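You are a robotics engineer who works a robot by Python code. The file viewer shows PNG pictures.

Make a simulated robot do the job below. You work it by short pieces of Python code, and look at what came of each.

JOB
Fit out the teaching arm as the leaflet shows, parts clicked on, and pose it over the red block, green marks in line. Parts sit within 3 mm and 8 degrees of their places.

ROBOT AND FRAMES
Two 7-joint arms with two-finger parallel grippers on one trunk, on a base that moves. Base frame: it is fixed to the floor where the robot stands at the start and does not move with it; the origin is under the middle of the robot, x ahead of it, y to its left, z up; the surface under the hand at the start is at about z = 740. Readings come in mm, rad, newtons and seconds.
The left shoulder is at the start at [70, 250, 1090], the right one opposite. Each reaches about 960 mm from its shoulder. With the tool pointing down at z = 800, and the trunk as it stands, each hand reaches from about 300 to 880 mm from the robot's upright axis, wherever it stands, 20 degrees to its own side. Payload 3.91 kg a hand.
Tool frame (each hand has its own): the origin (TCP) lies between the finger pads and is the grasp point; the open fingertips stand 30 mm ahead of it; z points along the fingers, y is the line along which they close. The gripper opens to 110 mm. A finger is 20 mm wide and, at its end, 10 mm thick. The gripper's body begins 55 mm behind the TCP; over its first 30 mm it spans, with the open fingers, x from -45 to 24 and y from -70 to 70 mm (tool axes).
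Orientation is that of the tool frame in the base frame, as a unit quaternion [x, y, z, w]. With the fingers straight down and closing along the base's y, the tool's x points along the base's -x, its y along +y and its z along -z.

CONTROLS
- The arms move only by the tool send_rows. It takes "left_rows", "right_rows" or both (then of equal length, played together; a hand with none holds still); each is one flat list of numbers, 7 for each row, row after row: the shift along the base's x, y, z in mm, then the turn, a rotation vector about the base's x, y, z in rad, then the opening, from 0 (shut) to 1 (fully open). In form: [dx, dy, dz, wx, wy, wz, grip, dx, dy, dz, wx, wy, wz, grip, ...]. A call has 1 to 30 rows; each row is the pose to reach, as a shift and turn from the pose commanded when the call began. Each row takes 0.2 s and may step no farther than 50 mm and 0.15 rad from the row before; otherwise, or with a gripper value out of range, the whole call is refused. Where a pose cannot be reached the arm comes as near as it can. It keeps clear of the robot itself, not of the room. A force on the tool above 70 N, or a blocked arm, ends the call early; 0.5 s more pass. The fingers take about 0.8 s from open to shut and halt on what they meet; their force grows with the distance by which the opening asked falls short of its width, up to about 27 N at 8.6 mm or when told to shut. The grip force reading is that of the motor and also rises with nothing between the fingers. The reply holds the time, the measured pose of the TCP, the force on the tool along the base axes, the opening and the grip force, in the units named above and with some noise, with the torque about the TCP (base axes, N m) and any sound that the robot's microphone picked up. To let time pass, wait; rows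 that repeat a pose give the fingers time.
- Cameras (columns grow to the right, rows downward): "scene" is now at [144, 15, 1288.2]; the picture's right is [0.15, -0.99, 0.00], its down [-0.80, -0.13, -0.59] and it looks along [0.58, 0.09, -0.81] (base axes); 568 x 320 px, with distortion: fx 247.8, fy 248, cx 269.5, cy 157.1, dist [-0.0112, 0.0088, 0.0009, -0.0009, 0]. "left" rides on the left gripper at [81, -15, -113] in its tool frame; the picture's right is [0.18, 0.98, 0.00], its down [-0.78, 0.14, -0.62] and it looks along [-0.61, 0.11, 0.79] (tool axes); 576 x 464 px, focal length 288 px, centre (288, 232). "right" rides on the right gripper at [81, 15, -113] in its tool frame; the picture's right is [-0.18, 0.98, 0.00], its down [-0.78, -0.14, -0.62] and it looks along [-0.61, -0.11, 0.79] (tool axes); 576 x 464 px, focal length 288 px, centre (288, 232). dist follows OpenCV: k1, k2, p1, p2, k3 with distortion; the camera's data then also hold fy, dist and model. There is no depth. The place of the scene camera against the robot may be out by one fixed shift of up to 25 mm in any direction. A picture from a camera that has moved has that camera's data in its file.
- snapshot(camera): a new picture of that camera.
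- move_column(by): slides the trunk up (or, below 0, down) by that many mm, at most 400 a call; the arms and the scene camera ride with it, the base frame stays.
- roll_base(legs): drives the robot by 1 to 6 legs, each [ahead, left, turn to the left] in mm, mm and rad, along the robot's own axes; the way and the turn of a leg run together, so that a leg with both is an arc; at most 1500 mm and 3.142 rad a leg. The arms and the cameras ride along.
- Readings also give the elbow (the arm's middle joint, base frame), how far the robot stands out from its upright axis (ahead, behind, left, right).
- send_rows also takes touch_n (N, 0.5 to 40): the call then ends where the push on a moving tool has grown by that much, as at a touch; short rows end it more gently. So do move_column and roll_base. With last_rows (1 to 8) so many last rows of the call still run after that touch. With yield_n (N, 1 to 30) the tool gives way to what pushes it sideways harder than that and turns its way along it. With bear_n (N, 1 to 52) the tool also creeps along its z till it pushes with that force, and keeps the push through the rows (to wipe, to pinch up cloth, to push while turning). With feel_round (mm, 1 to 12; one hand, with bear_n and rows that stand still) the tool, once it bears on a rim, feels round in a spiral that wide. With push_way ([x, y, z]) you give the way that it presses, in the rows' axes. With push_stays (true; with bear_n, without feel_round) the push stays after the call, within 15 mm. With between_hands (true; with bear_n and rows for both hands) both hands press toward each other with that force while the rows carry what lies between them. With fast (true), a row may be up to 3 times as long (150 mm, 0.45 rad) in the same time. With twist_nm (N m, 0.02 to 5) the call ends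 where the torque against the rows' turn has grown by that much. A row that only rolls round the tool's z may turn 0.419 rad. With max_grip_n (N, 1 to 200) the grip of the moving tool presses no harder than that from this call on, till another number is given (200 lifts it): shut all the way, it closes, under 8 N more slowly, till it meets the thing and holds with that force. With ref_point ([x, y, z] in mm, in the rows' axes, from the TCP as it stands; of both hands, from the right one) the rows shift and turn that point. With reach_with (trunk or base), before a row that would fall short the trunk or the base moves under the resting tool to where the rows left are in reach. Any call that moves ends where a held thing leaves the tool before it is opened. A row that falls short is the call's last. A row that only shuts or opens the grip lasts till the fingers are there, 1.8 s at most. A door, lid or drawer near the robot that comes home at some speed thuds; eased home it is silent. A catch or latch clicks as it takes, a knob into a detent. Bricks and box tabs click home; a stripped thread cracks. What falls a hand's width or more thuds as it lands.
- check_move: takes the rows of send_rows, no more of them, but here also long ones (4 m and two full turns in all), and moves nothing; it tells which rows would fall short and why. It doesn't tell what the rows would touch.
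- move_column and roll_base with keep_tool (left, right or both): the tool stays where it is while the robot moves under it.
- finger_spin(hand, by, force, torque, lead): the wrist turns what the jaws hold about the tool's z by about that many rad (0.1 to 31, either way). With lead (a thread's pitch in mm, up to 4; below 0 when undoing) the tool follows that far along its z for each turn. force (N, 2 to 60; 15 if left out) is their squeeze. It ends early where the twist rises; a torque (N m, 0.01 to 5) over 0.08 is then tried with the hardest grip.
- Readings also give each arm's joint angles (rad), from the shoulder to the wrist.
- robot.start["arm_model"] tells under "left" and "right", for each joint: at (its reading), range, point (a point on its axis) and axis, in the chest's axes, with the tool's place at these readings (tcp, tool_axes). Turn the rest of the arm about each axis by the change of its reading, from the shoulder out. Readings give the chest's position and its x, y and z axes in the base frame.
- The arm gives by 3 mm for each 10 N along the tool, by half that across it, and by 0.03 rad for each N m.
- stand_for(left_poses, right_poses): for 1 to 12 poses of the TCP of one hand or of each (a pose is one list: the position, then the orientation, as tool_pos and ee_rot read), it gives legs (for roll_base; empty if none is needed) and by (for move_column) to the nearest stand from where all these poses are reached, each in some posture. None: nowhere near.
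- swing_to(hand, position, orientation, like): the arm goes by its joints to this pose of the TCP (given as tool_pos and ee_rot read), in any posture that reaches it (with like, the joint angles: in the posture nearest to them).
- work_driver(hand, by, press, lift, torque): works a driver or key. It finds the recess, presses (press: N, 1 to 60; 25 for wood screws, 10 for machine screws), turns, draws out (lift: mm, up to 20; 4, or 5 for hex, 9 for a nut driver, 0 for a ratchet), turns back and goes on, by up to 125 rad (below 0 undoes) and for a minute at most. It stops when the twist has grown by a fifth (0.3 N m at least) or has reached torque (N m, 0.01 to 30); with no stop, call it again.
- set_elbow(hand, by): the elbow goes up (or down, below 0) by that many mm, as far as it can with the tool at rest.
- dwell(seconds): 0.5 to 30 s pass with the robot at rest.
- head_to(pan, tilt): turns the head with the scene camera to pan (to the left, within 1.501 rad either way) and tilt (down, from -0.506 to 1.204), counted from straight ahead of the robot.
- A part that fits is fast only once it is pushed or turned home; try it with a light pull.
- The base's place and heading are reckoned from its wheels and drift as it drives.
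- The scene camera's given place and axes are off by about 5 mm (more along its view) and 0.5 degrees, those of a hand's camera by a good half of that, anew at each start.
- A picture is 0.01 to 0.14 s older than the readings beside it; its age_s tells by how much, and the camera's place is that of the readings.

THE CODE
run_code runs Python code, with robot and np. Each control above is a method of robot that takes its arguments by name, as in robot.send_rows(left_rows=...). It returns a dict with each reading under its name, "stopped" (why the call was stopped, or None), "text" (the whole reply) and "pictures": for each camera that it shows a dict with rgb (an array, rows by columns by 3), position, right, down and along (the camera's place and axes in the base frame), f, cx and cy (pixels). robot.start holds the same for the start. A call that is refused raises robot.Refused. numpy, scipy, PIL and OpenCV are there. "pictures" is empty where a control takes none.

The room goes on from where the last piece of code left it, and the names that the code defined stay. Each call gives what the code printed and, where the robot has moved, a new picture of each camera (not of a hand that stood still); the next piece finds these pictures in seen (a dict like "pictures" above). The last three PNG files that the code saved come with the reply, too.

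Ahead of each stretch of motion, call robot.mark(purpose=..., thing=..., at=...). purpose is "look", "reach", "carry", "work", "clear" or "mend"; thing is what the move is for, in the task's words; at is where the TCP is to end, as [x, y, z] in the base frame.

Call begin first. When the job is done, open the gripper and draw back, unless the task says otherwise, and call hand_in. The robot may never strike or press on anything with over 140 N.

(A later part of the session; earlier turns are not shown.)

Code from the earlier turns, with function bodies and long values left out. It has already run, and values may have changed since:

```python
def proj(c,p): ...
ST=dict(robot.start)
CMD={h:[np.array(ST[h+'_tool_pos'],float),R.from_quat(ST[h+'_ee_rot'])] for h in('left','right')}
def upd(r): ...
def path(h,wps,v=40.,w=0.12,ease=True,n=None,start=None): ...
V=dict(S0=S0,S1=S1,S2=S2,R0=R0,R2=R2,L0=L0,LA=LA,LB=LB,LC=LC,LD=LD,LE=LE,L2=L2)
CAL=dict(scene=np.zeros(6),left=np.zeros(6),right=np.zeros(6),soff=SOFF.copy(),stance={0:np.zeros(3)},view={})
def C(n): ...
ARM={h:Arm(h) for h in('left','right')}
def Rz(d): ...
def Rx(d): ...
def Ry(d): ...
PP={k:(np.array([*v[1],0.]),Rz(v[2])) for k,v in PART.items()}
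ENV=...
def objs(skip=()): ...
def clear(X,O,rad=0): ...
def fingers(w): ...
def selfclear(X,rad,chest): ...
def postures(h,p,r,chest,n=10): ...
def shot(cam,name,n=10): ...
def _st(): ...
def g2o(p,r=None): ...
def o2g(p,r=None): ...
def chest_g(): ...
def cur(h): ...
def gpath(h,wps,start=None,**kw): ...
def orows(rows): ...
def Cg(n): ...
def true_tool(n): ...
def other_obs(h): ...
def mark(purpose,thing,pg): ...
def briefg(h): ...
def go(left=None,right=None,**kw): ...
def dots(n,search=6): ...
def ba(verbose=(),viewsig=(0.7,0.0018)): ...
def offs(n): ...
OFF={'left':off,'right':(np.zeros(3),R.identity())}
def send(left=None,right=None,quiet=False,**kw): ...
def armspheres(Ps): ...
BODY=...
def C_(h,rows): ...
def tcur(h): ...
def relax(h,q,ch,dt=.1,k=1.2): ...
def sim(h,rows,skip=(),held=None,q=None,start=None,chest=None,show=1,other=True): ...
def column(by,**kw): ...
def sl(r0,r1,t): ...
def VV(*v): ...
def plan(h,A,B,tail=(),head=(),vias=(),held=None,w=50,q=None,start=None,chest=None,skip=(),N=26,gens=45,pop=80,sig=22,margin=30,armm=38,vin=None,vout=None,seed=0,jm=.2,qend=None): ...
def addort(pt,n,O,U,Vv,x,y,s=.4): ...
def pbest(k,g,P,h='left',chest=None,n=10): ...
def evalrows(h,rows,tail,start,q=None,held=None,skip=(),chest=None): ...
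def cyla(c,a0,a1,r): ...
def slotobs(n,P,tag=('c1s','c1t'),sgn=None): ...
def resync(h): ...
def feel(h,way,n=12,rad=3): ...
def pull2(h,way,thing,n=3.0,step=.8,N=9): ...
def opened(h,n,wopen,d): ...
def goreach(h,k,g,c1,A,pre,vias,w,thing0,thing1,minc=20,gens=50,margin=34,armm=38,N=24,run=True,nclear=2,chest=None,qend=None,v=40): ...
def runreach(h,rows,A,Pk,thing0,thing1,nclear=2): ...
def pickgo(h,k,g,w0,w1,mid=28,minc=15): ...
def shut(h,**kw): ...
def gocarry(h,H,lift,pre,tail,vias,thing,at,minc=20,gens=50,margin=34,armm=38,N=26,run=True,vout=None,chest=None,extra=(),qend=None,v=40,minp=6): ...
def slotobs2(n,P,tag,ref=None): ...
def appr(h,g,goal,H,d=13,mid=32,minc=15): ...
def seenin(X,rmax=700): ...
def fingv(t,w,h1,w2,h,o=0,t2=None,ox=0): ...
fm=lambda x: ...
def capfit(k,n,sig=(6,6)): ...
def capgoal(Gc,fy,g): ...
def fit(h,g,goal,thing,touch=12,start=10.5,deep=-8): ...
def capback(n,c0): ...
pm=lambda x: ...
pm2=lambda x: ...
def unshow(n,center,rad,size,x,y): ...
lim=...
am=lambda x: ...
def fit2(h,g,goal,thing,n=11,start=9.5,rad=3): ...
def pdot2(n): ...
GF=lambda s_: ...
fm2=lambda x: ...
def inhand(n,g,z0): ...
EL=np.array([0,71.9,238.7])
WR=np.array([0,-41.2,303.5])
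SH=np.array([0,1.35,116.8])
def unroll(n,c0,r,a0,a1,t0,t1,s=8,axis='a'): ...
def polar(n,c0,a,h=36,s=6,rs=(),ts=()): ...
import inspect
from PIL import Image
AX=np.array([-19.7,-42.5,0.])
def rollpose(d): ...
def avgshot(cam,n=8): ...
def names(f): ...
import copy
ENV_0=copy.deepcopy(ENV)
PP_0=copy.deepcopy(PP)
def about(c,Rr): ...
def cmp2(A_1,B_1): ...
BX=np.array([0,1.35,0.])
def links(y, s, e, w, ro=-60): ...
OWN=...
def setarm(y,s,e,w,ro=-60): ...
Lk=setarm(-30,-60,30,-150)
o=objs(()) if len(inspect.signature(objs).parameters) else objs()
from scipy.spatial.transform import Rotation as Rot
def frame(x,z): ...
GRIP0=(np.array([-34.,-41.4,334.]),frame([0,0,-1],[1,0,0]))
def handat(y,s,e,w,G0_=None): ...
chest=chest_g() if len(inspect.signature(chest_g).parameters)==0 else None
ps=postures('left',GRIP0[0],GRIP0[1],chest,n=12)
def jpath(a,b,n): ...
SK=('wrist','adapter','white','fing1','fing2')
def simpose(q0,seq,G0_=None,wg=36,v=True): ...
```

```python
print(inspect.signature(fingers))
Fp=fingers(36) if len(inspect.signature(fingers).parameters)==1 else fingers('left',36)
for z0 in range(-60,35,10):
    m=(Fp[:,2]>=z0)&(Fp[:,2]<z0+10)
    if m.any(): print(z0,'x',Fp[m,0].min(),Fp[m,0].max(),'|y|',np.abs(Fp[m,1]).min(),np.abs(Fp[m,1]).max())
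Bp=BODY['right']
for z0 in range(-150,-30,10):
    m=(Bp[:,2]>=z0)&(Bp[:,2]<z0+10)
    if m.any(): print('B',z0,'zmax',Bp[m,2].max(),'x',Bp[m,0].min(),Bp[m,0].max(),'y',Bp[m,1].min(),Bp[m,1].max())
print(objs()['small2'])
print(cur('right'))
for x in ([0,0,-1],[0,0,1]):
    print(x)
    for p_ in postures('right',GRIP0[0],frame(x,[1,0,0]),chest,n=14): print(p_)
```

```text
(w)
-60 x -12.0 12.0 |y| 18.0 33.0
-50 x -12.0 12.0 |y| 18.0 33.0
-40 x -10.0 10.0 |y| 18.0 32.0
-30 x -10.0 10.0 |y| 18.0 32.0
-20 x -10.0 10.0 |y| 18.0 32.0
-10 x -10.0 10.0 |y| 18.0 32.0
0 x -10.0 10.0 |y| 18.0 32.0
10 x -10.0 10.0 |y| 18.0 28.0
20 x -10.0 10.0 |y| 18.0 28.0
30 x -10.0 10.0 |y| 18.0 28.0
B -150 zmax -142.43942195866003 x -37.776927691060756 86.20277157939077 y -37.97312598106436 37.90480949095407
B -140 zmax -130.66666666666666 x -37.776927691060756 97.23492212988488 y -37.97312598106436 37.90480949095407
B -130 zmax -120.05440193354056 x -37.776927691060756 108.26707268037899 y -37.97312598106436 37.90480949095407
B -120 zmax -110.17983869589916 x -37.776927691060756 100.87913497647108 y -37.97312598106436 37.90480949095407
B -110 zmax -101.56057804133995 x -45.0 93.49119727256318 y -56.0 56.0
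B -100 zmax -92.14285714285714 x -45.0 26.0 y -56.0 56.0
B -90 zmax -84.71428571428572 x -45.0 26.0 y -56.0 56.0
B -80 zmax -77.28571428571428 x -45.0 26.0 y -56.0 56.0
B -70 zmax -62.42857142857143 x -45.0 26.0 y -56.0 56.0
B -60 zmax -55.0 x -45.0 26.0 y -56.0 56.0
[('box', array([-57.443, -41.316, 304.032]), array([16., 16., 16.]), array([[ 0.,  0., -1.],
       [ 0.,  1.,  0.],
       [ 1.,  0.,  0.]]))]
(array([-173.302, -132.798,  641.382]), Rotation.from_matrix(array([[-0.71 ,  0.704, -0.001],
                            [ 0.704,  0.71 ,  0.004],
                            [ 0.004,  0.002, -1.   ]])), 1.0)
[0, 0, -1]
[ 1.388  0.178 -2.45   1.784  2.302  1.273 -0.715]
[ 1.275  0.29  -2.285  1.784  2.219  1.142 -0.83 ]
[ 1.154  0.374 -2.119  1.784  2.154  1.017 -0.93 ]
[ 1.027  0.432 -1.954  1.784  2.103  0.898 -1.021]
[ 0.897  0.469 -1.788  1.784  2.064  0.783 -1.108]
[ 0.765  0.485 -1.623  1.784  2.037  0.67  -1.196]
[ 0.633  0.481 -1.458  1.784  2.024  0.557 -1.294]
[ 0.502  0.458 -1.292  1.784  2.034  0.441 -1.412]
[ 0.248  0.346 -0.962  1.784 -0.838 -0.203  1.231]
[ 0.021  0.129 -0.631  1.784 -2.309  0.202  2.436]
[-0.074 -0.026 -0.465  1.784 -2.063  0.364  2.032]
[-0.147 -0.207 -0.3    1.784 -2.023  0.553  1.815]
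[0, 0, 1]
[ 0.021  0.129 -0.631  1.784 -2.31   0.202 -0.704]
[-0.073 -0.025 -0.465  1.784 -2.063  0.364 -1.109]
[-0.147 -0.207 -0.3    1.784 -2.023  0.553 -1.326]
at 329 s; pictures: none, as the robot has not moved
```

```python
SK2=SK+('small2',)
def simpose(h,q0,seq,G0_,wg=36,v=True,step=5):
    q=np.array(q0); prev=np.array(seq[0],float); worst={}
    for b in seq[1:]:
        n=int(np.ceil(np.max(np.abs(np.array(b)-prev))/step))
        st=handat(*prev,G0_)
        for j in jpath(prev,b,n):
            setarm(*j); H_=handat(*j,G0_)
            q,w_=sim(h,[(H_[0],H_[1],wg/110)],q=q,start=(st[0],st[1],wg/110),skip=SK2,show=0,other=False)
            st=H_
            for k,x in w_.items():
                if k not in worst or x[0]<worst[k][0]: worst[k]=(x[0],x[1],tuple(np.round(j)))
        prev=np.array(b,float)
        if v: print('  ',b,np.round(q,2),np.round(st[0]))
    setarm(*seq[0])
    print('  ',{k:(float(x[0]),x[1],[int(t) for t in x[2]]) for k,x in worst.items()})
    return q,worst
print(lim if not callable(lim) else lim('right'))
GUP=(GRIP0[0],frame([0,0,1],[1,0,0]))
SEQ=[(0,0,0,0),(0,-60,0,0),(0,-60,30,0),(0,-60,30,-150),(-30,-60,30,-150)]
for nm,G0_,q0 in (('up',GUP,[1.275,0.29,-2.285,1.784,2.219,1.142,-0.83+np.pi]),('up',GUP,[0.897,0.469,-1.788,1.784,2.064,0.783,-1.108+np.pi]),('down flipped',GRIP0,[0.897,0.469,-1.788,1.784,2.064-np.pi,-0.783,-1.108+np.pi]),('down',GRIP0,[0.897,0.469,-1.788,1.784,2.064,0.783,-1.108])):
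    print(nm,np.round(q0,2)); simpose('right',q0,SEQ,G0_)
```

```text
[[-1.152  2.967]
 [-0.401  2.566]
 [-2.566  2.566]
 [ 0.035  2.513]
 [-2.862  2.862]
 [-2.007  2.007]
 [-3.002  3.002]]
up [ 1.27  0.29 -2.28  1.78  2.22  1.14  2.31]
   (0, -60, 0, 0) [ 0.18  0.03 -0.23  1.13  2.02 -0.63  2.16] [ -34. -208.  188.]
   (0, -60, 30, 0) [ 0.17  0.1  -0.29  1.38  1.81 -0.52  1.98] [ -34. -215.  265.]
   (0, -60, 30, -150) [ 0.08 -0.12 -0.32  1.18  2.86 -0.3   3.  ] [ -34. -199.  208.]
   (-30, -60, 30, -150) [-0.25 -0.27 -0.13  1.54  2.86 -0.23  3.  ] [-130. -155.  208.]
   {'body': (53.3, 'blocks', [0, -60, 30, -145]), 'fing': (-1.6, 'fore', [-5, -60, 30, -150]), 'arm': (77.1, 'small1', [0, -60, 30, -150]), 'own': (-42.0, '', [-30, -60, 30, -150]), 'joint': (0.0, 7, [0, -30, 0, 0]), 'ik': (-264.8, '', [0, -50, 0, 0])}
up [ 0.9   0.47 -1.79  1.78  2.06  0.78  2.03]
   (0, -60, 0, 0) [ 0.19  0.04 -0.25  1.13  2.04 -0.62  2.15] [ -34. -208.  188.]
   (0, -60, 30, 0) [ 0.17  0.12 -0.31  1.38  1.84 -0.5   1.97] [ -34. -215.  265.]
   (0, -60, 30, -150) [ 0.08 -0.12 -0.32  1.18  2.86 -0.3   3.  ] [ -34. -199.  208.]
   (-30, -60, 30, -150) [-0.25 -0.27 -0.13  1.54  2.86 -0.23  3.  ] [-130. -155.  208.]
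   {'body': (53.3, 'blocks', [0, -60, 30, -145]), 'fing': (-1.6, 'fore', [-5, -60, 30, -150]), 'arm': (77.1, 'small1', [0, -60, 30, -150]), 'own': (-42.0, '', [-30, -60, 30, -150]), 'joint': (0.0, 7, [0, -35, 0, 0]), 'ik': (-292.5, '', [0, -50, 0, 0])}
down flipped [ 0.9   0.47 -1.79  1.78 -1.08 -0.78  2.03]
   (0, -60, 0, 0) [ 0.18  0.03 -0.23  1.13 -1.12  0.63  2.15] [ -34. -208.  188.]
   (0, -60, 30, 0) [ 0.17  0.11 -0.3   1.38 -1.32  0.51  1.98] [ -34. -215.  265.]
   (0, -60, 30, -150) [ 0.6   0.47 -1.35  1.22  0.96  0.5   3.  ] [ -34. -199.  208.]
   (-30, -60, 30, -150) [ 0.03  0.35 -0.8   1.56  1.43  0.56  2.04] [-130. -155.  208.]
   {'body': (59.3, 'small1', [0, -60, 30, -150]), 'fing': (-1.6, 'fore', [-5, -60, 30, -150]), 'arm': (118.9, 'blocks', [0, -60, 0, 0]), 'own': (93.0, '', [0, -60, 0, 0]), 'joint': (0.0, 7, [0, -35, 0, 0]), 'ik': (-312.6, '', [0, -55, 0, 0])}
down [ 0.9   0.47 -1.79  1.78  2.06  0.78 -1.11]
   (0, -60, 0, 0) [ 0.85  0.43 -1.84  1.13  1.39  0.77  0.83] [ -34. -208.  188.]
   (0, -60, 30, 0) [ 0.9   0.56 -1.74  1.38  1.48  0.63  0.15] [ -34. -215.  265.]
   (0, -60, 30, -150) [ 0.91  0.45 -1.9   1.22  1.5   0.78  2.84] [ -34. -199.  208.]
   (-30, -60, 30, -150) [ 0.6   0.53 -1.68  1.56  1.95  1.15  2.13] [-130. -155.  208.]
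   {'body': (59.3, 'small1', [0, -60, 30, -150]), 'fing': (-1.6, 'fore', [-5, -60, 30, -150]), 'arm': (119.0, 'blocks', [0, -60, 0, 0]), 'own': (197.0, '', [-30, -60, 30, -150]), 'joint': (0.17, 7, [0, -60, 30, -150]), 'ik': (-0.1, '', [0, -60, 5, 0])}
at 329 s; pictures: none, as the robot has not moved
```

```python
GRIP0=(np.array([-34.,-41.4,336.]),frame([0,0,-1],[1,0,0]))
SEQ2=[(0,0,0,0),(0,-60,0,0),(0,-60,30,0),(-30,-60,30,0),(-30,-60,30,-150)]
for q0 in ([1.275,0.29,-2.285,1.784,2.219,1.142,-0.83],[0.897,0.469,-1.788,1.784,2.064,0.783,-1.108]):
    for S_ in (SEQ,SEQ2):
        print(q0); simpose('right',q0,S_,GRIP0,step=3)
setarm(0,0,0,0)
pL,rL,_=tcur('left')
g44=44/110
wps=[(pL,rL,g44),(pL+[0,0,35],rL,g44),(pL+[0,0,72],rL,g44),(pL+[6,18,92],Rz(8)*rL,g44),(pL+[35,95,100],Rz(38)*rL,g44),(np.array([45,120,510.]),Rz(62)*rL,g44)]
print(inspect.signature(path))
rowsL=[wps[0],wps[0]]+gpath('left',wps[1:],start=wps[0],v=32)
print(len(rowsL)); 
for r_0 in rowsL: print(np.round(r_0[0],1),round(r_0[2],2))
sim('left',rowsL[1:],start=wps[0])
```

```text
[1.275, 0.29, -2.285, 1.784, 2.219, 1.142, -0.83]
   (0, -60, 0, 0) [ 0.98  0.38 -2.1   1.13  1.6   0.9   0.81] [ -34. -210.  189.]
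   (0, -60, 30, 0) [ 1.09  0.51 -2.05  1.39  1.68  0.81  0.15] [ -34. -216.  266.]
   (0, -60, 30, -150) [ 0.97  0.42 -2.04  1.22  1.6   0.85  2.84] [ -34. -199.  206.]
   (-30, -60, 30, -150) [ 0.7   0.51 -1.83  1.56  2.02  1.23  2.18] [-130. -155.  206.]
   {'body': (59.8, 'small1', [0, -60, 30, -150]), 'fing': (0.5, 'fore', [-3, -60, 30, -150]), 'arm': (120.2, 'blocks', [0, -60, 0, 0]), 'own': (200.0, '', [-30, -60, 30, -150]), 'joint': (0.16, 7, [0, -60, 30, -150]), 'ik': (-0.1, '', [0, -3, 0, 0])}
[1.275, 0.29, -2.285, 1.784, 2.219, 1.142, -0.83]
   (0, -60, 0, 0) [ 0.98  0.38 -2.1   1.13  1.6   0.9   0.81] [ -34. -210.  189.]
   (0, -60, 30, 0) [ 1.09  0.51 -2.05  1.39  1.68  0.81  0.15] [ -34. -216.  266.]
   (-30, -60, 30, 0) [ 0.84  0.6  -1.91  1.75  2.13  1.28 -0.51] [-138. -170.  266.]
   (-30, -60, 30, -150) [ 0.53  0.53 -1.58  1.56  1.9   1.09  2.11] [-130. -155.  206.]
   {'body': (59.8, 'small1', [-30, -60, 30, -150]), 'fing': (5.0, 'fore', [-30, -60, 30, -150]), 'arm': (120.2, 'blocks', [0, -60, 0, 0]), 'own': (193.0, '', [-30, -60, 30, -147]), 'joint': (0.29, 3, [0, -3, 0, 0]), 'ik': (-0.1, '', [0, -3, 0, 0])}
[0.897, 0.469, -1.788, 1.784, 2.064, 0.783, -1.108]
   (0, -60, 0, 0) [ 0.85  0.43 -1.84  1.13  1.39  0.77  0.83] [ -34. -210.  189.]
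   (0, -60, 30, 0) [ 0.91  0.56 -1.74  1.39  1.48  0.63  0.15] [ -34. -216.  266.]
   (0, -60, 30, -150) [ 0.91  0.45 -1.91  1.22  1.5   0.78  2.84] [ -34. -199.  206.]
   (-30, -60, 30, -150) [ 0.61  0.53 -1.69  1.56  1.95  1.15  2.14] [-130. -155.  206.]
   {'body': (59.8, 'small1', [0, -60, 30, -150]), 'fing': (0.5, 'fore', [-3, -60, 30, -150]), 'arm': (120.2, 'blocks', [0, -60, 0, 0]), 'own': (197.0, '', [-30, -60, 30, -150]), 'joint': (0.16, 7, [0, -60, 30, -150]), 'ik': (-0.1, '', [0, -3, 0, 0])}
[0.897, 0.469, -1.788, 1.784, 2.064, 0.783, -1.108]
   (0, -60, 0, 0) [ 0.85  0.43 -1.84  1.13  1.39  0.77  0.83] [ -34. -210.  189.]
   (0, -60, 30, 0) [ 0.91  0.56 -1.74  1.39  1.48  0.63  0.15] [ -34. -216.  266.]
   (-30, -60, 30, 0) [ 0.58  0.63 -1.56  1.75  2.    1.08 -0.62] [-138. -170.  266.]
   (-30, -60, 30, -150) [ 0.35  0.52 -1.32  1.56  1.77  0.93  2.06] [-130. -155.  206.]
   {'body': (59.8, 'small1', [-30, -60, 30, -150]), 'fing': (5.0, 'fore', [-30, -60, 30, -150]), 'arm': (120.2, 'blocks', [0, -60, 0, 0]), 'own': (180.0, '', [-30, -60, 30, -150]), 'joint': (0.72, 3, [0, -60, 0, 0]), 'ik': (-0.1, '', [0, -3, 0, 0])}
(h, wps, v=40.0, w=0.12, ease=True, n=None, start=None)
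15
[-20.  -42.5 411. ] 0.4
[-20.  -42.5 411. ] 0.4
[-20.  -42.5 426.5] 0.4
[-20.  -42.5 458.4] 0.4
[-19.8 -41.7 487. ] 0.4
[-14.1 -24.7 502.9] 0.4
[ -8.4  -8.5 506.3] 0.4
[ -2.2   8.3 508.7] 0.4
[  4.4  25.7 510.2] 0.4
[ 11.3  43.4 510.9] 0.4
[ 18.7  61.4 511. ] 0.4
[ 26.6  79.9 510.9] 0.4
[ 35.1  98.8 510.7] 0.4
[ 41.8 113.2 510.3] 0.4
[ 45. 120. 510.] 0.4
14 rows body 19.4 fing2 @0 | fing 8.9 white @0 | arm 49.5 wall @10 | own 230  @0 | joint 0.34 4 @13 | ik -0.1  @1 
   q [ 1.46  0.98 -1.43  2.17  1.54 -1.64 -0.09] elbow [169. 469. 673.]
at 329 s; pictures: none, as the robot has not moved
```

```python
wps=[(pL,rL,g44),(pL+[0,0,35],rL,g44),(pL+[0,0,72],rL,g44),(pL+[3,18,92],Rz(8)*rL,g44),(pL+[20,90,98],Rz(38)*rL,g44),(np.array([15,110,508.]),Rz(62)*rL,g44)]
rowsL=[wps[0]]+gpath('left',wps[1:],start=wps[0],v=36)
q_,w_=sim('left',rowsL,start=wps[0])
assert w_['arm'][0]>45 and w_['fing'][0]>6 and w_['body'][0]>15
mark('clear','white gripper body of the teaching arm',wps[-1][0])
r=go(left=C_('left',rowsL))
```

```text
14 rows body 19.4 fing2 @0 | fing 8.9 white @0 | arm 49.5 wall @11 | own 230  @0 | joint 0.3 4 @13 | ik -0.1  @1 
   q [ 1.46  0.92 -1.44  2.21  1.54 -1.64  0.01] elbow [172. 445. 670.]
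left G [ 15.3 110.9 508.4] -cmd [-0.9  1.1  0.7] drot [-4. -5.  3.] F [ 0.8  0.3 -0.9] T [0.03 0.01 0.  ] grip 44.4 0.0 t 332.4 
   q [ 1.44  0.92 -1.4   2.22  1.53 -1.66  0.02] elb [171. 447. 665.] chest [-447.   279.6  696.3]
at 332 s; pictures: scene, left
```

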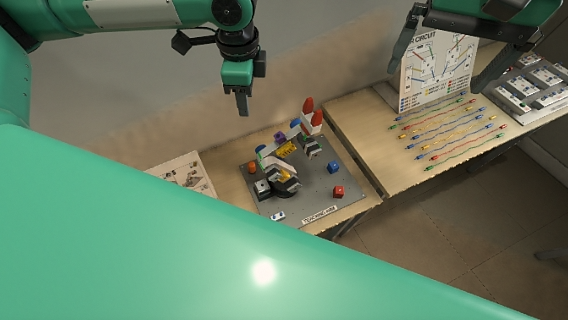

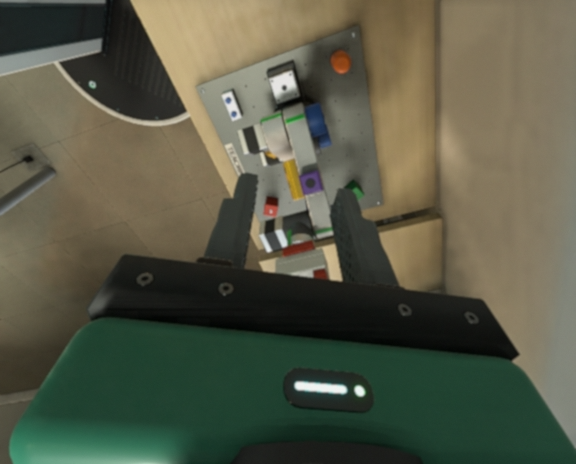

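```python
print({k:(np.round(v,4) if isinstance(v,np.ndarray) else v) for k,v in CAL.items()})
for n in ('L84',):
    V.pop(n,None)
    if n in C: C.pop(n)
shot('left','L85'); print(dots('L85'))
shot('right','R85'); print(dots('R85'))
ba(('L85','R85'))
print(offs('L85')); print(offs('R85'))
print(true_tool('R85'),cur('right'))
```

```text
{'scene': array([ 0.336,  2.977, -1.858, -0.007, -0.003, -0.   ]), 'left': array([-3.803, -1.659, -4.893,  0.002, -0.001,  0.001]), 'right': array([ 0.952, -1.612, -0.554,  0.001,  0.002, -0.002]), 'soff': array([ -1.325,   1.877, -13.267]), 'stance': {0: array([0., 0., 0.]), 1: array([ 6.666, 11.822,  0.019])}, 'view': {'L0': array([ 0.587,  0.666, -0.551,  0.001, -0.001, -0.002]), 'L10': array([-0.873, -0.972,  0.07 ,  0.001, -0.001,  0.   ]), 'L11': array([-0.626,  0.166,  0.085, -0.   ,  0.001, -0.   ]), 'L12': array([-0.139,  1.164, -0.472, -0.   , -0.002, -0.001]), 'L13': array([-0.045,  0.124, -0.731, -0.001, -0.   , -0.002]), 'L14': array([ 0.369,  0.389,  0.086, -0.001, -0.001,  0.   ]), 'L15': array([-0.149,  0.522,  0.495, -0.   ,  0.   , -0.   ]), 'L16': array([-0.729, -0.104, -0.269,  0.   , -0.001,  0.   ]), 'L17': array([ 0.616,  1.001, -0.221, -0.   ,  0.   , -0.001]), 'L18': array([-0.73 , -0.611, -1.499,  0.   ,  0.   , -0.001]), 'L19': array([-0.23 ,  0.101, -0.669, -0.   ,  0.002,  0.001]), 'L2': array([ 0.028,  0.193, -0.436,  0.   , -0.   ,  0.   ]), 'L20': array([ 0.344, -0.062,  0.34 ,  0.   ,  0.001,  0.002]), 'L21': array([ 0.011,  0.05 , -0.694, -0.   ,  0.   , -0.001]), 'L22': array([ 0.077,  0.534, -0.124, -0.001, -0.   , -0.   ]), 'L23': array([-0.134, -0.522,  0.742,  0.   , -0.   , -0.001]), 'L24': array([-0.537,  0.156,  0.452,  0.001,  0.   ,  0.   ]), 'L25': array([ 0.165, -0.732, -0.611,  0.   ,  0.001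, -0.   ]), 'L26': array([ 0.134, -0.624, -0.724,  0.   ,  0.   , -0.   ]), 'L3': array([-0.041,  0.006,  0.59 ,  0.002, -0.   , -0.001]), 'L30': array([-0.338,  0.301, -0.561, -0.   , -0.   ,  0.001]), 'L31': array([-0.538, -0.509, -0.244, -0.   , -0.001,  0.   ]), 'L32': array([-0.177, -1.046, -0.122,  0.   , -0.001,  0.001]), 'L33': array([-0.276, -0.329, -0.012,  0.   , -0.   , -0.   ]), 'L35': array([-0.713, -0.237,  0.675,  0.   ,  0.001, -0.   ]), 'L36': array([-0.634,  0.291, -0.515, -0.001, -0.001,  0.001]), 'L37': array([-0.242, -0.84 , -0.708,  0.001,  0.   , -0.001]), 'L38': array([ 0.454, -0.645,  0.14 ,  0.001,  0.001,  0.   ]), 'L39': array([-0.013,  0.202,  0.112, -0.   , -0.   ,  0.   ]), 'L4': array([-0.201,  0.942, -0.051, -0.001,  0.   ,  0.   ]), 'L40': array([ 0.29 ,  0.825, -0.749,  0.   ,  0.   , -0.001]), 'L41': array([-0.36 ,  0.563,  0.128, -0.   , -0.   , -0.   ]), 'L42': array([ 0.404,  0.268,  0.312, -0.   ,  0.   ,  0.   ]), 'L43': array([-0.728,  0.504, -0.387, -0.   , -0.   ,  0.001]), 'L44': array([-0.878,  0.579,  0.49 , -0.   , -0.   , -0.001]), 'L45': array([-0.352, -0.312,  0.115,  0.   ,  0.   , -0.   ]), 'L46': array([-0.442, -0.174,  0.391,  0.   , -0.001, -0.   ]), 'L47': array([ 0.518,  1.02 , -1.609, -0.   ,  0.   , -0.001]), 'L48': array([-0.427,  0.518,  0.346, -0.001, -0.   , -0.   ]), 'L49': array([-0.044,  0.161,  0.134, -0.   , -0.   ,  0.   ]), 'L5': array([-0.001,  0.819,  0.332, -0.001,  0.001, -0.001]), 'L50': array([-0.272,  0.427, -0.398, -0.001,  0.   ,  0.001]), 'L51': array([-1.096, -0.623, -1.078,  0.002,  0.   , -0.   ]), 'L52': array([ 0.177, -0.349,  0.567, -0.001, -0.001,  0.001]), 'L55': array([-0.063,  0.307,  0.052,  0.   ,  0.   ,  0.   ]), 'L58': array([ 0.295,  0.319, -0.989, -0.   ,  0.001, -0.001]),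 'L59': array([ 0.24 ,  0.025, -0.166, -0.   ,  0.002, -0.001]), 'L6': array([ 1.634,  0.607, -0.591, -0.   ,  0.002,  0.001]), 'L60': array([ 0.004,  0.6  ,  0.238, -0.001, -0.001,  0.001]), 'L62': array([ 0.139, -0.229, -0.014,  0.   ,  0.   ,  0.   ]), 'L65': array([ 0.013,  0.118,  0.644, -0.001, -0.001,  0.001]), 'L66': array([-0.568, -0.109, -0.597,  0.001, -0.001, -0.   ]), 'L67': array([ 0.326, -0.305, -0.006,  0.001, -0.001,  0.   ]), 'L68': array([-0.103, -0.69 , -0.653,  0.001, -0.   , -0.   ]), 'L69': array([-0.74 , -0.556, -0.023,  0.   , -0.   , -0.   ]), 'L7': array([-0.496,  0.941, -0.553, -0.001, -0.001, -0.   ]), 'L70': array([ 0.385,  0.324,  0.767, -0.   ,  0.   ,  0.001]), 'L71': array([-0.744, -0.379, -0.527, -0.001, -0.001,  0.001]), 'L72': array([ 0.135,  0.152,  0.05 ,  0.   , -0.001,  0.   ]), 'L73': array([-0.294,  0.355,  0.63 , -0.001, -0.001,  0.   ]), 'L74': array([ 0.295, -0.042,  0.25 ,  0.   , -0.   ,  0.   ]), 'L75': array([ 0.245,  0.274, -0.221, -0.   ,  0.   ,  0.001]), 'L76': array([ 0.73 ,  0.315,  0.203, -0.001,  0.001,  0.001]), 'L77': array([ 0.255, -0.274,  0.37 ,  0.   , -0.   ,  0.001]), 'L78': array([-0.323,  0.816, -0.082, -0.001, -0.   , -0.   ]), 'L79': array([-1.687,  0.665,  0.821, -0.   , -0.001,  0.   ]), 'L8': array([ 0.845, -0.513,  0.512,  0.001, -0.   ,  0.001]), 'L80': array([ 0.52 , -0.256,  1.306,  0.   , -0.   ,  0.   ]), 'L81': array([-0.714,  0.124, -0.298, -0.001, -0.   ,  0.   ]), 'L82': array([-0.259, -0.006,  0.507,  0.   ,  0.001,  0.   ]), 'L83': array([ 0.517,  0.073, -0.709, -0.   ,  0.001,  0.001]), 'L9': array([ 0.704,  0.403,  0.224, -0.   ,  0.001, -0.   ]), 'LA': array([ 0.145, -0.275,  0.301,  0.   ,  0.   , -0.   ]), 'LB': array([ 0.57 ,  0.827,  0.181, -0.001,  0.001, -0.001]), 'LC': array([-1.138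, -0.164, -0.402,  0.   ,  0.   , -0.001]), 'LD': array([-0.801,  0.58 ,  0.513, -0.001, -0.001,  0.002]), 'LE': array([-0.027,  0.268,  0.445, -0.   , -0.002,  0.   ]), 'R0': array([ 0.186,  0.439, -0.834, -0.001,  0.001, -0.   ]), 'R2': array([ 0.225,  0.299, -1.301,  0.   , -0.001,  0.   ]), 'R3': array([ 0.418, -1.245, -1.025,  0.001,  0.   , -0.   ]), 'S0': array([-2.111, -4.513,  3.677,  0.001,  0.   , -0.   ]), 'S1': array([-0.862,  0.25 , -0.975, -0.001, -0.001, -0.   ]), 'S2': array([-0.64 ,  1.568, -1.13 ,  0.001, -0.   ,  0.   ]), 'S3': array([ 2.279,  3.401, -2.003, -0.001, -0.001, -0.001]), 'S4': array([ 1.67 ,  2.271, -0.175, -0.002,  0.   ,  0.001])}, 'grid': array([ 394.966, -202.88 ,  740.918,   -0.329])}
Traceback (most recent call last):
  File "code229", line 5, in <module>
    if n in C: C.pop(n)
       ^^^^^^
TypeError: argument of type 'function' is not iterable
at 332 s; pictures: none, as the robot has not moved
```

```python
shot('left','L85'); print(dots('L85'))
shot('right','R85'); print(dots('R85'))
ba(('L85','R85'))
print(offs('L85')); print(offs('R85'))
print(true_tool('R85'),cur('right'))
```

```text
(8, array([-0.4,  0.4]))
(20, array([-0.1,  0.7]))
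L85 8 rms 0.19 [ 0.3 -0.2 -0.1] [0.4 0.8 0.3] sd [0.8 0.8 0.8]
R85 20 rms 0.13 [-0.1 -0.1 -0.7] [ 1.1  0.1 -0. ] sd [0.9 0.9 0.8]
L85 true [ 15.7 110.6 507.3] true-cmd [-0.5  0.8 -0.4] [-5. -3.  2.] true-reading [ 0.4 -0.3 -1.1] [-1.  1. -1.]
(array([-0.46 ,  0.847, -0.378]), Rotation.from_matrix(array([[ 1.   , -0.002, -0.003],
                            [ 0.002,  1.   ,  0.005],
                            [ 0.003, -0.005,  1.   ]])))
R85 true [-172.7 -133.7  641.8] true-cmd [ 0.6 -0.9  0.4] [-1. -1. -1.] true-reading [-0.6 -0.2  1.5] [-1. -1.  1.]
(array([ 0.574, -0.891,  0.441]), Rotation.from_matrix(array([[ 1.   ,  0.001, -0.001],
                            [-0.001,  1.   ,  0.001],
                            [ 0.001, -0.001,  1.   ]])))
(array([-172.741, -133.669,  641.836]), Rotation.from_matrix(array([[-0.709,  0.705,  0.   ],
                            [ 0.705,  0.709,  0.004],
                            [ 0.002,  0.003, -1.   ]]))) (array([-173.316, -132.778,  641.395]), Rotation.from_matrix(array([[-0.71 ,  0.704, -0.001],
                            [ 0.704,  0.71 ,  0.004],
                            [ 0.004,  0.002, -1.   ]])), 1.0)
at 332 s; pictures: none, as the robot has not moved
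```

```python
OFF['right']=(np.zeros(3),Rot.identity())
setarm(0,0,0,0)
pR,rR,_=tcur('right')
PRE=(GRIP0[0]+[-72,0,0],GRIP0[1])
APP=(GRIP0[0]+[-105,0,10],GRIP0[1])
try:
    res=plan('right',(pR,rR),APP,tail=[PRE,GRIP0],w=70,margin=40,armm=45,N=24,gens=40,vin=VV(1,0,-0.8))
    print(type(res),len(res))
    print(res if len(str(res))<1500 else str(res)[:1500])
except Exception as e:
    import traceback; traceback.print_exc()
```

```text
Traceback (most recent call last):
  File "code231", line 8, in <module>
    res=plan('right',(pR,rR),APP,tail=[PRE,GRIP0],w=70,margin=40,armm=45,N=24,gens=40,vin=VV(1,0,-0.8))
                                                                                          ~~^^^^^^^^^^
  File "code96", line 11, in VV
    def VV(*v): return [(np.array(p,float),r) for p,r in v]
                                                  ^^^
TypeError: cannot unpack non-iterable int object
at 332 s; pictures: none, as the robot has not moved
```

```python
g70=70/110
r1=GRIP0[1]
wps=[(np.array([-170,-112,565.]),sl(rR,r1,0.25),0.9),(np.array([-162,-76,450.]),sl(rR,r1,0.62),0.76),(np.array([-146,-50,368.]),sl(rR,r1,0.92),g70),(np.array([-124,-42,339.]),r1,g70),(PRE[0],r1,g70)]
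rowsR=gpath('right',wps,start=(pR,rR,1.0),v=40)
print(len(rowsR))
q_,w_=sim('right',rowsR)
q2,w2=sim('right',[(PRE[0]+(GRIP0[0]-PRE[0])*t,r1,g70) for t in (0.25,0.5,0.75,1)],q=q_,start=rowsR[-1])
simpose('right',q2,SEQ2,GRIP0,step=3)
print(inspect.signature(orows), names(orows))
```

```text
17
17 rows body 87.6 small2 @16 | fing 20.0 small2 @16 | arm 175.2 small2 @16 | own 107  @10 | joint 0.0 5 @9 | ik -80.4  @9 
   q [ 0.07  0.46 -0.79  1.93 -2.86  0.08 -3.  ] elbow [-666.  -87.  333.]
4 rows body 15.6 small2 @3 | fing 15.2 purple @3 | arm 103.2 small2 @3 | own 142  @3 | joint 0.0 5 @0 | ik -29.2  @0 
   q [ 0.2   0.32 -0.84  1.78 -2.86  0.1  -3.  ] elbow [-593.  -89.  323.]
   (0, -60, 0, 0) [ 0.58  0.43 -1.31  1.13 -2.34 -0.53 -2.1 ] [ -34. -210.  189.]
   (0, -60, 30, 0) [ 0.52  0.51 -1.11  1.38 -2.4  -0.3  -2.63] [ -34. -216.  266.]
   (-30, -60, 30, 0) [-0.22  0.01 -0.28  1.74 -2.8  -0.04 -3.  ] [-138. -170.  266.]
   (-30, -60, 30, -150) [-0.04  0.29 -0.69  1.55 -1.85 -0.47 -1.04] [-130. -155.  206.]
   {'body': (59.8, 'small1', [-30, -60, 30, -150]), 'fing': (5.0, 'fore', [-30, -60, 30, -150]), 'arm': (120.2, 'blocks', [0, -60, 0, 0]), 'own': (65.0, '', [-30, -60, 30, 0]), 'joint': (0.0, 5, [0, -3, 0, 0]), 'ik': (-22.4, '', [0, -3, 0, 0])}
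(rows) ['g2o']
at 332 s; pictures: none, as the robot has not moved
```

```python
GUP=(np.array([-34.,-41.4,336.]),frame([0,0,1],[1,0,0]))
for q0 in ([1.388,0.178,-2.45,1.784,2.302-np.pi,-1.273,-0.715],[1.154,0.374,-2.119,1.784,2.154-np.pi,-1.017,-0.93],[0.897,0.469,-1.788,1.784,2.064-np.pi,-0.783,-1.108]):
    print(np.round(q0,2)); simpose('right',q0,SEQ2,GUP,step=3)
print(type(ARM), ARM.keys() if isinstance(ARM,dict) else '')
A_r=ARM['right']; print(type(A_r)); print([x for x in dir(A_r) if not x.startswith('__')])
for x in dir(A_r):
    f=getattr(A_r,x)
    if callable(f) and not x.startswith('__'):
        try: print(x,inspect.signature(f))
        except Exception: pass
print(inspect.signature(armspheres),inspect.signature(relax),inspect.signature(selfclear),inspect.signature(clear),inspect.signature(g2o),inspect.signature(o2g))
print(ST.keys())
```

```text
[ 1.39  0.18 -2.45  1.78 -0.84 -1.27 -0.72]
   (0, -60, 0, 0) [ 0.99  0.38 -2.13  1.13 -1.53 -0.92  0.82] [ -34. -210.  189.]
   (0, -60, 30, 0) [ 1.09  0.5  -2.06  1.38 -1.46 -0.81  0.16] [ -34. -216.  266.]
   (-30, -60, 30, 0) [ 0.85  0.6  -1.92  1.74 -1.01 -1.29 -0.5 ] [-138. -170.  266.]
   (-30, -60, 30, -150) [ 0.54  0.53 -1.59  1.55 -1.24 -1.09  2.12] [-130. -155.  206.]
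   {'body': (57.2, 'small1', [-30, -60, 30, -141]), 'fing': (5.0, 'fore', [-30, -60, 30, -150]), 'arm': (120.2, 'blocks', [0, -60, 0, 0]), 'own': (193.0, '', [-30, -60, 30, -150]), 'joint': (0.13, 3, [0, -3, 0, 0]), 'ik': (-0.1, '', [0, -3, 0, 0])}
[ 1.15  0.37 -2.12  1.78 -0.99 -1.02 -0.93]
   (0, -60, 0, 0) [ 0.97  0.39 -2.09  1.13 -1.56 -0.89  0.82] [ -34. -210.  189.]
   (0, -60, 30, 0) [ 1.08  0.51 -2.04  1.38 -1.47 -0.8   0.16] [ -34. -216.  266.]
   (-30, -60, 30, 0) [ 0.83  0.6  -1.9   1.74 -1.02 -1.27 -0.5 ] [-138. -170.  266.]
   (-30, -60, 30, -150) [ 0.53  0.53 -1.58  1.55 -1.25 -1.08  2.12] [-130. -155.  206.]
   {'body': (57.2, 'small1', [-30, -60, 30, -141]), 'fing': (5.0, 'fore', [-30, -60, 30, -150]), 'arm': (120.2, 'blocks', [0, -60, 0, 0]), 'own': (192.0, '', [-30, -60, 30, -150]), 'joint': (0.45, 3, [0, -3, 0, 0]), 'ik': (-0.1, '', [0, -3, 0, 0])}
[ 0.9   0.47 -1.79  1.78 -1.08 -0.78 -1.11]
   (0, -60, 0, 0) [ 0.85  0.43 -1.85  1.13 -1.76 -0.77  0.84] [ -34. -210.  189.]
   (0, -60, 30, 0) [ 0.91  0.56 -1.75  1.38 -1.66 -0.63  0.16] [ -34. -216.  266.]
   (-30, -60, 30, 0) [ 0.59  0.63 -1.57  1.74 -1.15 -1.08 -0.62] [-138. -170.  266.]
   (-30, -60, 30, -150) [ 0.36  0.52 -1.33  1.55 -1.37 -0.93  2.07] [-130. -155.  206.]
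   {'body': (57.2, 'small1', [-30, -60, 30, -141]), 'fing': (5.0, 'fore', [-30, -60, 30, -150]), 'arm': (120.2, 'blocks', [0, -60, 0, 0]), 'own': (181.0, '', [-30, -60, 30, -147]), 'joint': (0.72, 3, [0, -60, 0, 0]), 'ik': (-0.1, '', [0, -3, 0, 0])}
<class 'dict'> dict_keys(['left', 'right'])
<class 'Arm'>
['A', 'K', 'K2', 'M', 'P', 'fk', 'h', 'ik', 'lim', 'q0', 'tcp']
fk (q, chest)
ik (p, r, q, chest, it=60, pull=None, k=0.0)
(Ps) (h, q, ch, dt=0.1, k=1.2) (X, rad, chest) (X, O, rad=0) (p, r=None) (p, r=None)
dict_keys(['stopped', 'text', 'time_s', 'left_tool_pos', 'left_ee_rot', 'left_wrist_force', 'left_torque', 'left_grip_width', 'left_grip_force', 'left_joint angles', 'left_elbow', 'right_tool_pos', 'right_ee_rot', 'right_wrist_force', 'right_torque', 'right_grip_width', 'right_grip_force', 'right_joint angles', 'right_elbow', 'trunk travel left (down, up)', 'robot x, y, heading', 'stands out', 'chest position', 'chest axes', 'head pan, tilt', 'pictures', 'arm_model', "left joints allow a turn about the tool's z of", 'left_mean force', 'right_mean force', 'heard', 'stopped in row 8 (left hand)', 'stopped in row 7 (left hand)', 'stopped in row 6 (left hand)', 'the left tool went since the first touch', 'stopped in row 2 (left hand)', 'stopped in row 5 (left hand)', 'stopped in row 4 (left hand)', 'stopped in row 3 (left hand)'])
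at 332 s; pictures: none, as the robot has not moved
```

```python
chest=chest_g()
qR=np.array(ST['right_joint angles'])
out=A_r.fk(qR,chest); print(type(out),len(out)); print([np.shape(x) if not isinstance(x,Rot) else 'Rot' for x in out])
APP=(np.array([-125,-41.4,336.]),GUP[1])
pl=postures('right',APP[0],APP[1],chest,n=16)
for p_ in pl: print(p_)
qs=A_r.ik(APP[0],APP[1],np.array([1.0,0.43,-1.9,1.9,-1.05,-0.85,-1.05]),chest); print(qs)
```

```text
<class 'tuple'> 4
[(3,), (3, 3), (7, 3), (7, 3)]
[-0.152  0.294 -0.587  1.981 -2.135  0.177 -0.842]
[-0.237  0.147 -0.443  1.981 -1.933  0.341 -1.16 ]
[-0.305 -0.028 -0.3    1.981 -1.902  0.532 -1.322]
(array([ 0.944,  0.624, -1.971,  1.981, -1.162, -0.931, -1.065]), np.float64(2.111649402075529e-07))
at 332 s; pictures: none, as the robot has not moved
```

```python
def swingtrace(h,q0,q1,wopen=110,n=14,v=True):
    ch=chest_g(); O=objs(); 
    try: oo=other_obs(h)
    except Exception as e: oo=None
    mins=[]
    for t in np.linspace(0,1,n+1):
        q=q0+(q1-q0)*t
        p,Rm,Ps,Ax=ARM[h].fk(q,ch); r_1=Rot.from_matrix(Rm)
        X_1=p+r_1.apply(np.vstack([BODY[h],fingers(wopen)]))
        c_1=clear(X_1,O)
        sp=armspheres(Ps) 
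        if v: print(round(t,2),np.round(p),'z',np.round(Rm[:,2],2),'x',np.round(Rm[:,0],2),'clr',c_1,'elb',np.round(Ps[3]))
    return
q1=qs[0]
swingtrace('right',qR,q1)
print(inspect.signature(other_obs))
pb,rb=g2o(APP[0],APP[1]); print(pb,rb.as_quat())
print(ST['right_tool_pos'],ST['right_ee_rot'],g2o(*cur('right')[:2])[0],g2o(*cur('right')[:2])[1].as_quat())
```

```text
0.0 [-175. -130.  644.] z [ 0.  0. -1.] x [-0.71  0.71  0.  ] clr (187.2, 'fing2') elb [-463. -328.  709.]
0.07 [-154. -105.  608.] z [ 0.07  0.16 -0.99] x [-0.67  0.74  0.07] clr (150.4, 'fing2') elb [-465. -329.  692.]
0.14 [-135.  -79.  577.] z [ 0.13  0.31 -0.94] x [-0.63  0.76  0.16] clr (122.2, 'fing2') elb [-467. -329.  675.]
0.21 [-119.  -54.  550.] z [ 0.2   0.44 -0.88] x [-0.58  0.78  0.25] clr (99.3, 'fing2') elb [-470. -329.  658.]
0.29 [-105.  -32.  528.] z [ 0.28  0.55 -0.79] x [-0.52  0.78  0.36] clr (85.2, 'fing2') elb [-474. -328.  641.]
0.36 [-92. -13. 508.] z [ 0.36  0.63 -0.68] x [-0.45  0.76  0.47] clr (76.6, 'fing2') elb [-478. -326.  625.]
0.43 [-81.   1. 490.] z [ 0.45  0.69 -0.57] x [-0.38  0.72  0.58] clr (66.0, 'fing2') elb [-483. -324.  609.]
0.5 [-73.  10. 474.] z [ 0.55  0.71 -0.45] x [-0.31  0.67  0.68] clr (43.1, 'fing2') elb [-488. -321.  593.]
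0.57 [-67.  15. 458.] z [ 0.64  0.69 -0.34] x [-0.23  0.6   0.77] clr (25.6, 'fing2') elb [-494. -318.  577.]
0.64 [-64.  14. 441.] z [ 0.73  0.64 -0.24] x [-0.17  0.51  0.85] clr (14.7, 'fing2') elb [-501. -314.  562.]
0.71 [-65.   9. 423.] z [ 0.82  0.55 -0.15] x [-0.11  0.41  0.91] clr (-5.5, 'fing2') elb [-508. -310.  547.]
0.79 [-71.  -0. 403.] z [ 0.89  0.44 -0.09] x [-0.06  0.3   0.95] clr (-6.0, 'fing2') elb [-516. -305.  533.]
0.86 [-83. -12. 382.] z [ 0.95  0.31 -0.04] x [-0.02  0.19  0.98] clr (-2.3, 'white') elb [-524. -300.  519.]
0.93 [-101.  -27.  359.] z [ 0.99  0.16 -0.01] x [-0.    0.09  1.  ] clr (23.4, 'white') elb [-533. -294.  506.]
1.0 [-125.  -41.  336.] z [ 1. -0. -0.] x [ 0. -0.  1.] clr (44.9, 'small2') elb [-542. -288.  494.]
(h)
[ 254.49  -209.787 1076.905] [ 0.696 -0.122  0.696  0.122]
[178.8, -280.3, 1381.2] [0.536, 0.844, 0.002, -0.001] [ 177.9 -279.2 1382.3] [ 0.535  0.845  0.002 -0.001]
at 332 s; pictures: none, as the robot has not moved
```

```python
O_=objs(); ch=chest_g()
PTS=np.vstack([BODY['right'][::3],fingers(110)[::2]])
def swingeval(q0,q1,n=16):
    best=1e9; Pp=[]
    for t in np.linspace(0,1,n+1):
        p,Rm,Ps,Ax=ARM['right'].fk(q0+(q1-q0)*t,ch); Pp.append(p)
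        best=min(best,clear(p+PTS@Rm.T,O_)[0])
    Pp=np.array(Pp); L_=np.linalg.norm(np.diff(Pp,axis=0),axis=1).sum()
    return best,L_,Pp
res=[]
for a in (-170,-200,-230):
  for b in (-41,-75):
    for z in (340,380):
      for tilt in (0,15):
        r_t=Ry(tilt)*GUP[1]
        for seed in ([1.2,0.4,-2.25,1.9,-1.0,-1.1,-0.85],[0.94,0.62,-1.97,1.98,-1.16,-0.93,-1.06],[0.6,0.7,-1.5,2.0,-1.25,-0.6,-1.2]):
            q1,err=ARM['right'].ik(np.array([a,b,z],float),r_t,np.array(seed),ch)
            if err>0.5: continue
            c_,L_,Pp=swingeval(qR,q1)
            res.append((c_,L_+np.linalg.norm(Pp[-1]-GUP[0]),a,b,z,tilt,np.round(q1,2)))
for x in sorted([x for x in res if x[0]>50],key=lambda x:x[1])[:20]: print(np.round(x[:2]),x[2:])
```

```text
[ 53. 550.] (-200, -75, 380, 15, array([ 0.74,  0.94, -1.61,  2.29, -0.65, -0.65, -1.61]))
[ 65. 570.] (-230, -75, 380, 15, array([ 0.69,  1.02, -1.6 ,  2.34, -0.73, -0.63, -1.57]))
[ 52. 577.] (-230, -75, 380, 15, array([ 1.1 ,  0.96, -2.07,  2.34, -0.85, -0.81, -1.31]))
[ 68. 582.] (-230, -41, 380, 15, array([ 0.65,  0.96, -1.63,  2.37, -0.73, -0.72, -1.65]))
[ 58. 591.] (-230, -41, 380, 15, array([ 1.05,  0.89, -2.07,  2.37, -0.82, -0.9 , -1.39]))
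[ 61. 624.] (-230, -41, 380, 15, array([ 1.36,  0.71, -2.43,  2.37, -0.86, -1.13, -1.15]))
at 332 s; pictures: none, as the robot has not moved
```

```python
SW=(np.array([-230,-60,380.]),Ry(15)*GUP[1])
q1,err=ARM['right'].ik(SW[0],SW[1],np.array([0.7,0.98,-1.65,2.35,-0.73,-0.68,-1.6]),ch); print(np.round(q1,2),err)
swingtrace('right',qR,q1,n=8)
wps=[(np.array([-170,-48,353.]),Ry(6)*GUP[1],0.8),(np.array([-115,-41.4,338.]),GUP[1],g70),(np.array([-75,-41.4,336.]),GUP[1],g70),(GUP[0],GUP[1],g70)]
rowsR=gpath('right',wps,start=(SW[0],SW[1],1.0),v=30)
q2,w2=sim('right',rowsR,q=q1,start=(SW[0],SW[1],1.0))
q3,w3=simpose('right',q2,SEQ2,GUP,step=3)
assert w2['ik'][0]>-1 and w3['ik'][0]>-1 and w3['joint'][0]>0.15
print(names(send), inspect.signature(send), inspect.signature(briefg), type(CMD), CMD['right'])
print(names(column), names(_st) if callable(_st) else _st)
```

```text
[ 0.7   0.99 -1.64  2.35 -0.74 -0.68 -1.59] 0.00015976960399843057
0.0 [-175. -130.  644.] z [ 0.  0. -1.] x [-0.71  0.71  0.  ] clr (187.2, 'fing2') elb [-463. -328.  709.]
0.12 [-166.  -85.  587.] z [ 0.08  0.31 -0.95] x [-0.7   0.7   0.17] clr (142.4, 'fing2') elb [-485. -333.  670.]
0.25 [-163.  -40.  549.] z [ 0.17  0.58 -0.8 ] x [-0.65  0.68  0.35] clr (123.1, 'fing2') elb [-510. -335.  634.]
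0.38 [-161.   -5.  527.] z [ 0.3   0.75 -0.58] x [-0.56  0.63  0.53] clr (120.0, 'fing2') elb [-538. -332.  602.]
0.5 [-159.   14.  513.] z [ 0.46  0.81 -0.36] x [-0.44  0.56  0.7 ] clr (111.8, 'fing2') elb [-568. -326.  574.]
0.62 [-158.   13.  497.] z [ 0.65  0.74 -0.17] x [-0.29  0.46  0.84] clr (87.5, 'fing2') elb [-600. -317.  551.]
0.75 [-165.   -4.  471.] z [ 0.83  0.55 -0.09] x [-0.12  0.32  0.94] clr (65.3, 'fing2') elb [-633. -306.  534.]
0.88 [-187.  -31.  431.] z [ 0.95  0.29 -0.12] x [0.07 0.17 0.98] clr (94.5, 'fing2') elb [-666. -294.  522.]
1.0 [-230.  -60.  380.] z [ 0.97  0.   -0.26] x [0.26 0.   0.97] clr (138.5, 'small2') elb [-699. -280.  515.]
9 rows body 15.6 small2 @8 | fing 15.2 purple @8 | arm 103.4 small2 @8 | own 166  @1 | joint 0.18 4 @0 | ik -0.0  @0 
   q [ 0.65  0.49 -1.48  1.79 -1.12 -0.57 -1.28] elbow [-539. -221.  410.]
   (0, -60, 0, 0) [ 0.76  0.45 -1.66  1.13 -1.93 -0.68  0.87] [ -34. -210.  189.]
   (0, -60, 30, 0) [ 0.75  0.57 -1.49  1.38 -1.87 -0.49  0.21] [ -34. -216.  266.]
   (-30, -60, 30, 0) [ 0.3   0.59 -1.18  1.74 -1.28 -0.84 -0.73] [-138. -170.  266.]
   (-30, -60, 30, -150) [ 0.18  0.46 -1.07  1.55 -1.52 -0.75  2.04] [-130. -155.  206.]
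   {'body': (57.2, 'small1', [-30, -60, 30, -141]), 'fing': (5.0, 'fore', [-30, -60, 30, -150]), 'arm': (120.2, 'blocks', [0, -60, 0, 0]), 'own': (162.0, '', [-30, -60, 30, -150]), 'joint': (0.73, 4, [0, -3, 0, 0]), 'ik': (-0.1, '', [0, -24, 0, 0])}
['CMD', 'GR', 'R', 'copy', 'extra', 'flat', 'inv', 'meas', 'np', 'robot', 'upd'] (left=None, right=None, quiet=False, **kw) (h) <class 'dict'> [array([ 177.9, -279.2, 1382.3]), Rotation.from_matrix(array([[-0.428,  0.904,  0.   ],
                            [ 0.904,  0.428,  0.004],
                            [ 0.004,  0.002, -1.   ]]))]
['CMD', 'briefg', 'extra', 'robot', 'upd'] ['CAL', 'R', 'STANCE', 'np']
at 332 s; pictures: none, as the robot has not moved
```

```python
pb,rb=g2o(*SW)
mark('reach','wrist barrel of the teaching arm',GUP[0])
r=robot.swing_to(hand='right',position=[float(x) for x in pb],orientation=[float(x) for x in rb.as_quat()],like=[float(x) for x in q1])
upd(r); CMD['right']=[np.array(pb),rb]
print(r['stopped'], r['right_tool_pos'],np.round(pb,1),r['right_joint angles'],r['right_wrist_force'],r['time_s'],r.get('heard'))
briefg('right')
shot('right','R86'); print(dots('R86')); ba(('R86',)); print(offs('R86'))
```

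```text
None [150.4, -191.4, 1120.7] [ 149.4 -191.5 1120.9] [0.665, 0.993, -1.6, 2.361, -0.719, -0.665, -1.625] [-0.5, 0.4, -0.3] 336.9 None
right G [-229.1  -59.6  379.8] -cmd [ 0.9  0.4 -0.2] drot [ 1. -3.  7.] F [-0.6  0.2 -0.3] T [ 0.03  0.   -0.02] grip 109.8 0.0 t 336.9 
   q [ 0.66  0.99 -1.6   2.36 -0.72 -0.66 -1.62] elb [-703. -273.  509.] chest [-449.5  280.   695.1]
(4, array([-0.7, -0.7]))
R86 4 rms 0.11 [ 0.5  0.5 -0.1] [-1.1  1.1  0. ] sd [0.8 0.8 1. ]
R86 true [-229.9  -59.6  380.1] true-cmd [0.2 0.4 0.1] [1. 3. 3.] true-reading [-0.7  0.1  0.3] [-1.  5. -4.]
(array([0.15 , 0.425, 0.12 ]), Rotation.from_matrix(array([[ 1.   , -0.003,  0.003],
                            [ 0.003,  1.   , -0.001],
                            [-0.003,  0.001,  1.   ]])))
at 337 s; pictures: scene, right
```

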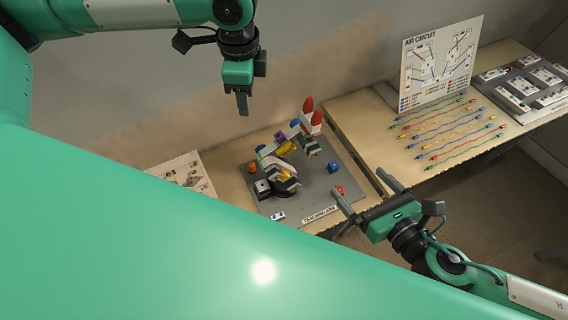

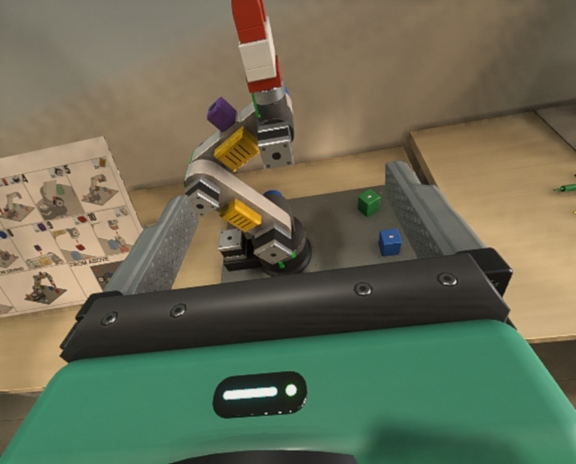

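```python
def circ(c,ax,rad,n=48):
    ax=np.array(ax,float); u=np.cross(ax,[0.3,0.5,0.8]); u/=np.linalg.norm(u); v=np.cross(ax,u)
    return np.array([c+rad*(np.cos(t)*u+np.sin(t)*v) for t in np.linspace(0,2*np.pi,n)])
def over(n,lines,box,s=6,name='a.png',gain=1.1):
    import cv2
    c=Cg(n); im=np.clip(V[n]['flt'] if 'flt' in V[n] else V[n]['rgb'],0,255).astype(np.float32)
    x0,y0,x1,y1=box
    big=cv2.resize(im[y0:y1,x0:x1],None,fx=s,fy=s,interpolation=cv2.INTER_CUBIC); big=np.clip(big*gain,0,255).astype(np.uint8).copy()
    for L_ in lines:
        col=(0,255,255)
        if isinstance(L_,tuple): L_,col=L_
        uv=np.array([proj(c,p)[:2] for p in L_])
        uv=((uv-[x0,y0]+0.5)*s-0.5)
        cv2.polylines(big,[np.round(uv*8).astype(np.int32)],False,col,1,cv2.LINE_AA,3)
    if name: Image.fromarray(big).save(name)
    return big
print(proj(Cg('R86'),np.array([-20,-41.5,336.])))
def boxl(P_1,lo,hi):
    x0,y0,z0=lo;x1,y1,z1=hi
    f=lambda pts:P_1[0]+P_1[1].apply(np.array(pts,float))
    return [f([(x0,y0,z),(x1,y0,z),(x1,y1,z),(x0,y1,z),(x0,y0,z)]) for z in (z0,z1)]+[f([(x,y,z0),(x,y,z1)]) for x in (x0,x1) for y in (y0,y1)]
ln=[circ(np.array([-20,-41.4,z]),[0,0,1],18) for z in (322,340,353.5)]+boxl(PP['small2'],(-16,-16,0),(16,16,32))+boxl(PP['white'],(-13,-29,0),(13,29,27.5))
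over('R86',ln,(220,20,320,180),s=7,name='a.png')
tt=true_tool('R86')
ln=[]
for sg in (-1,1): ln+=boxl(tt,(-10,sg*54.9,-20),(10,sg*64.9,30))
over('R86',ln,(140,140,460,290),s=4,name='b.png')
```

```text
[268.126  97.921]
at 337 s; pictures: a.png, b.png
```

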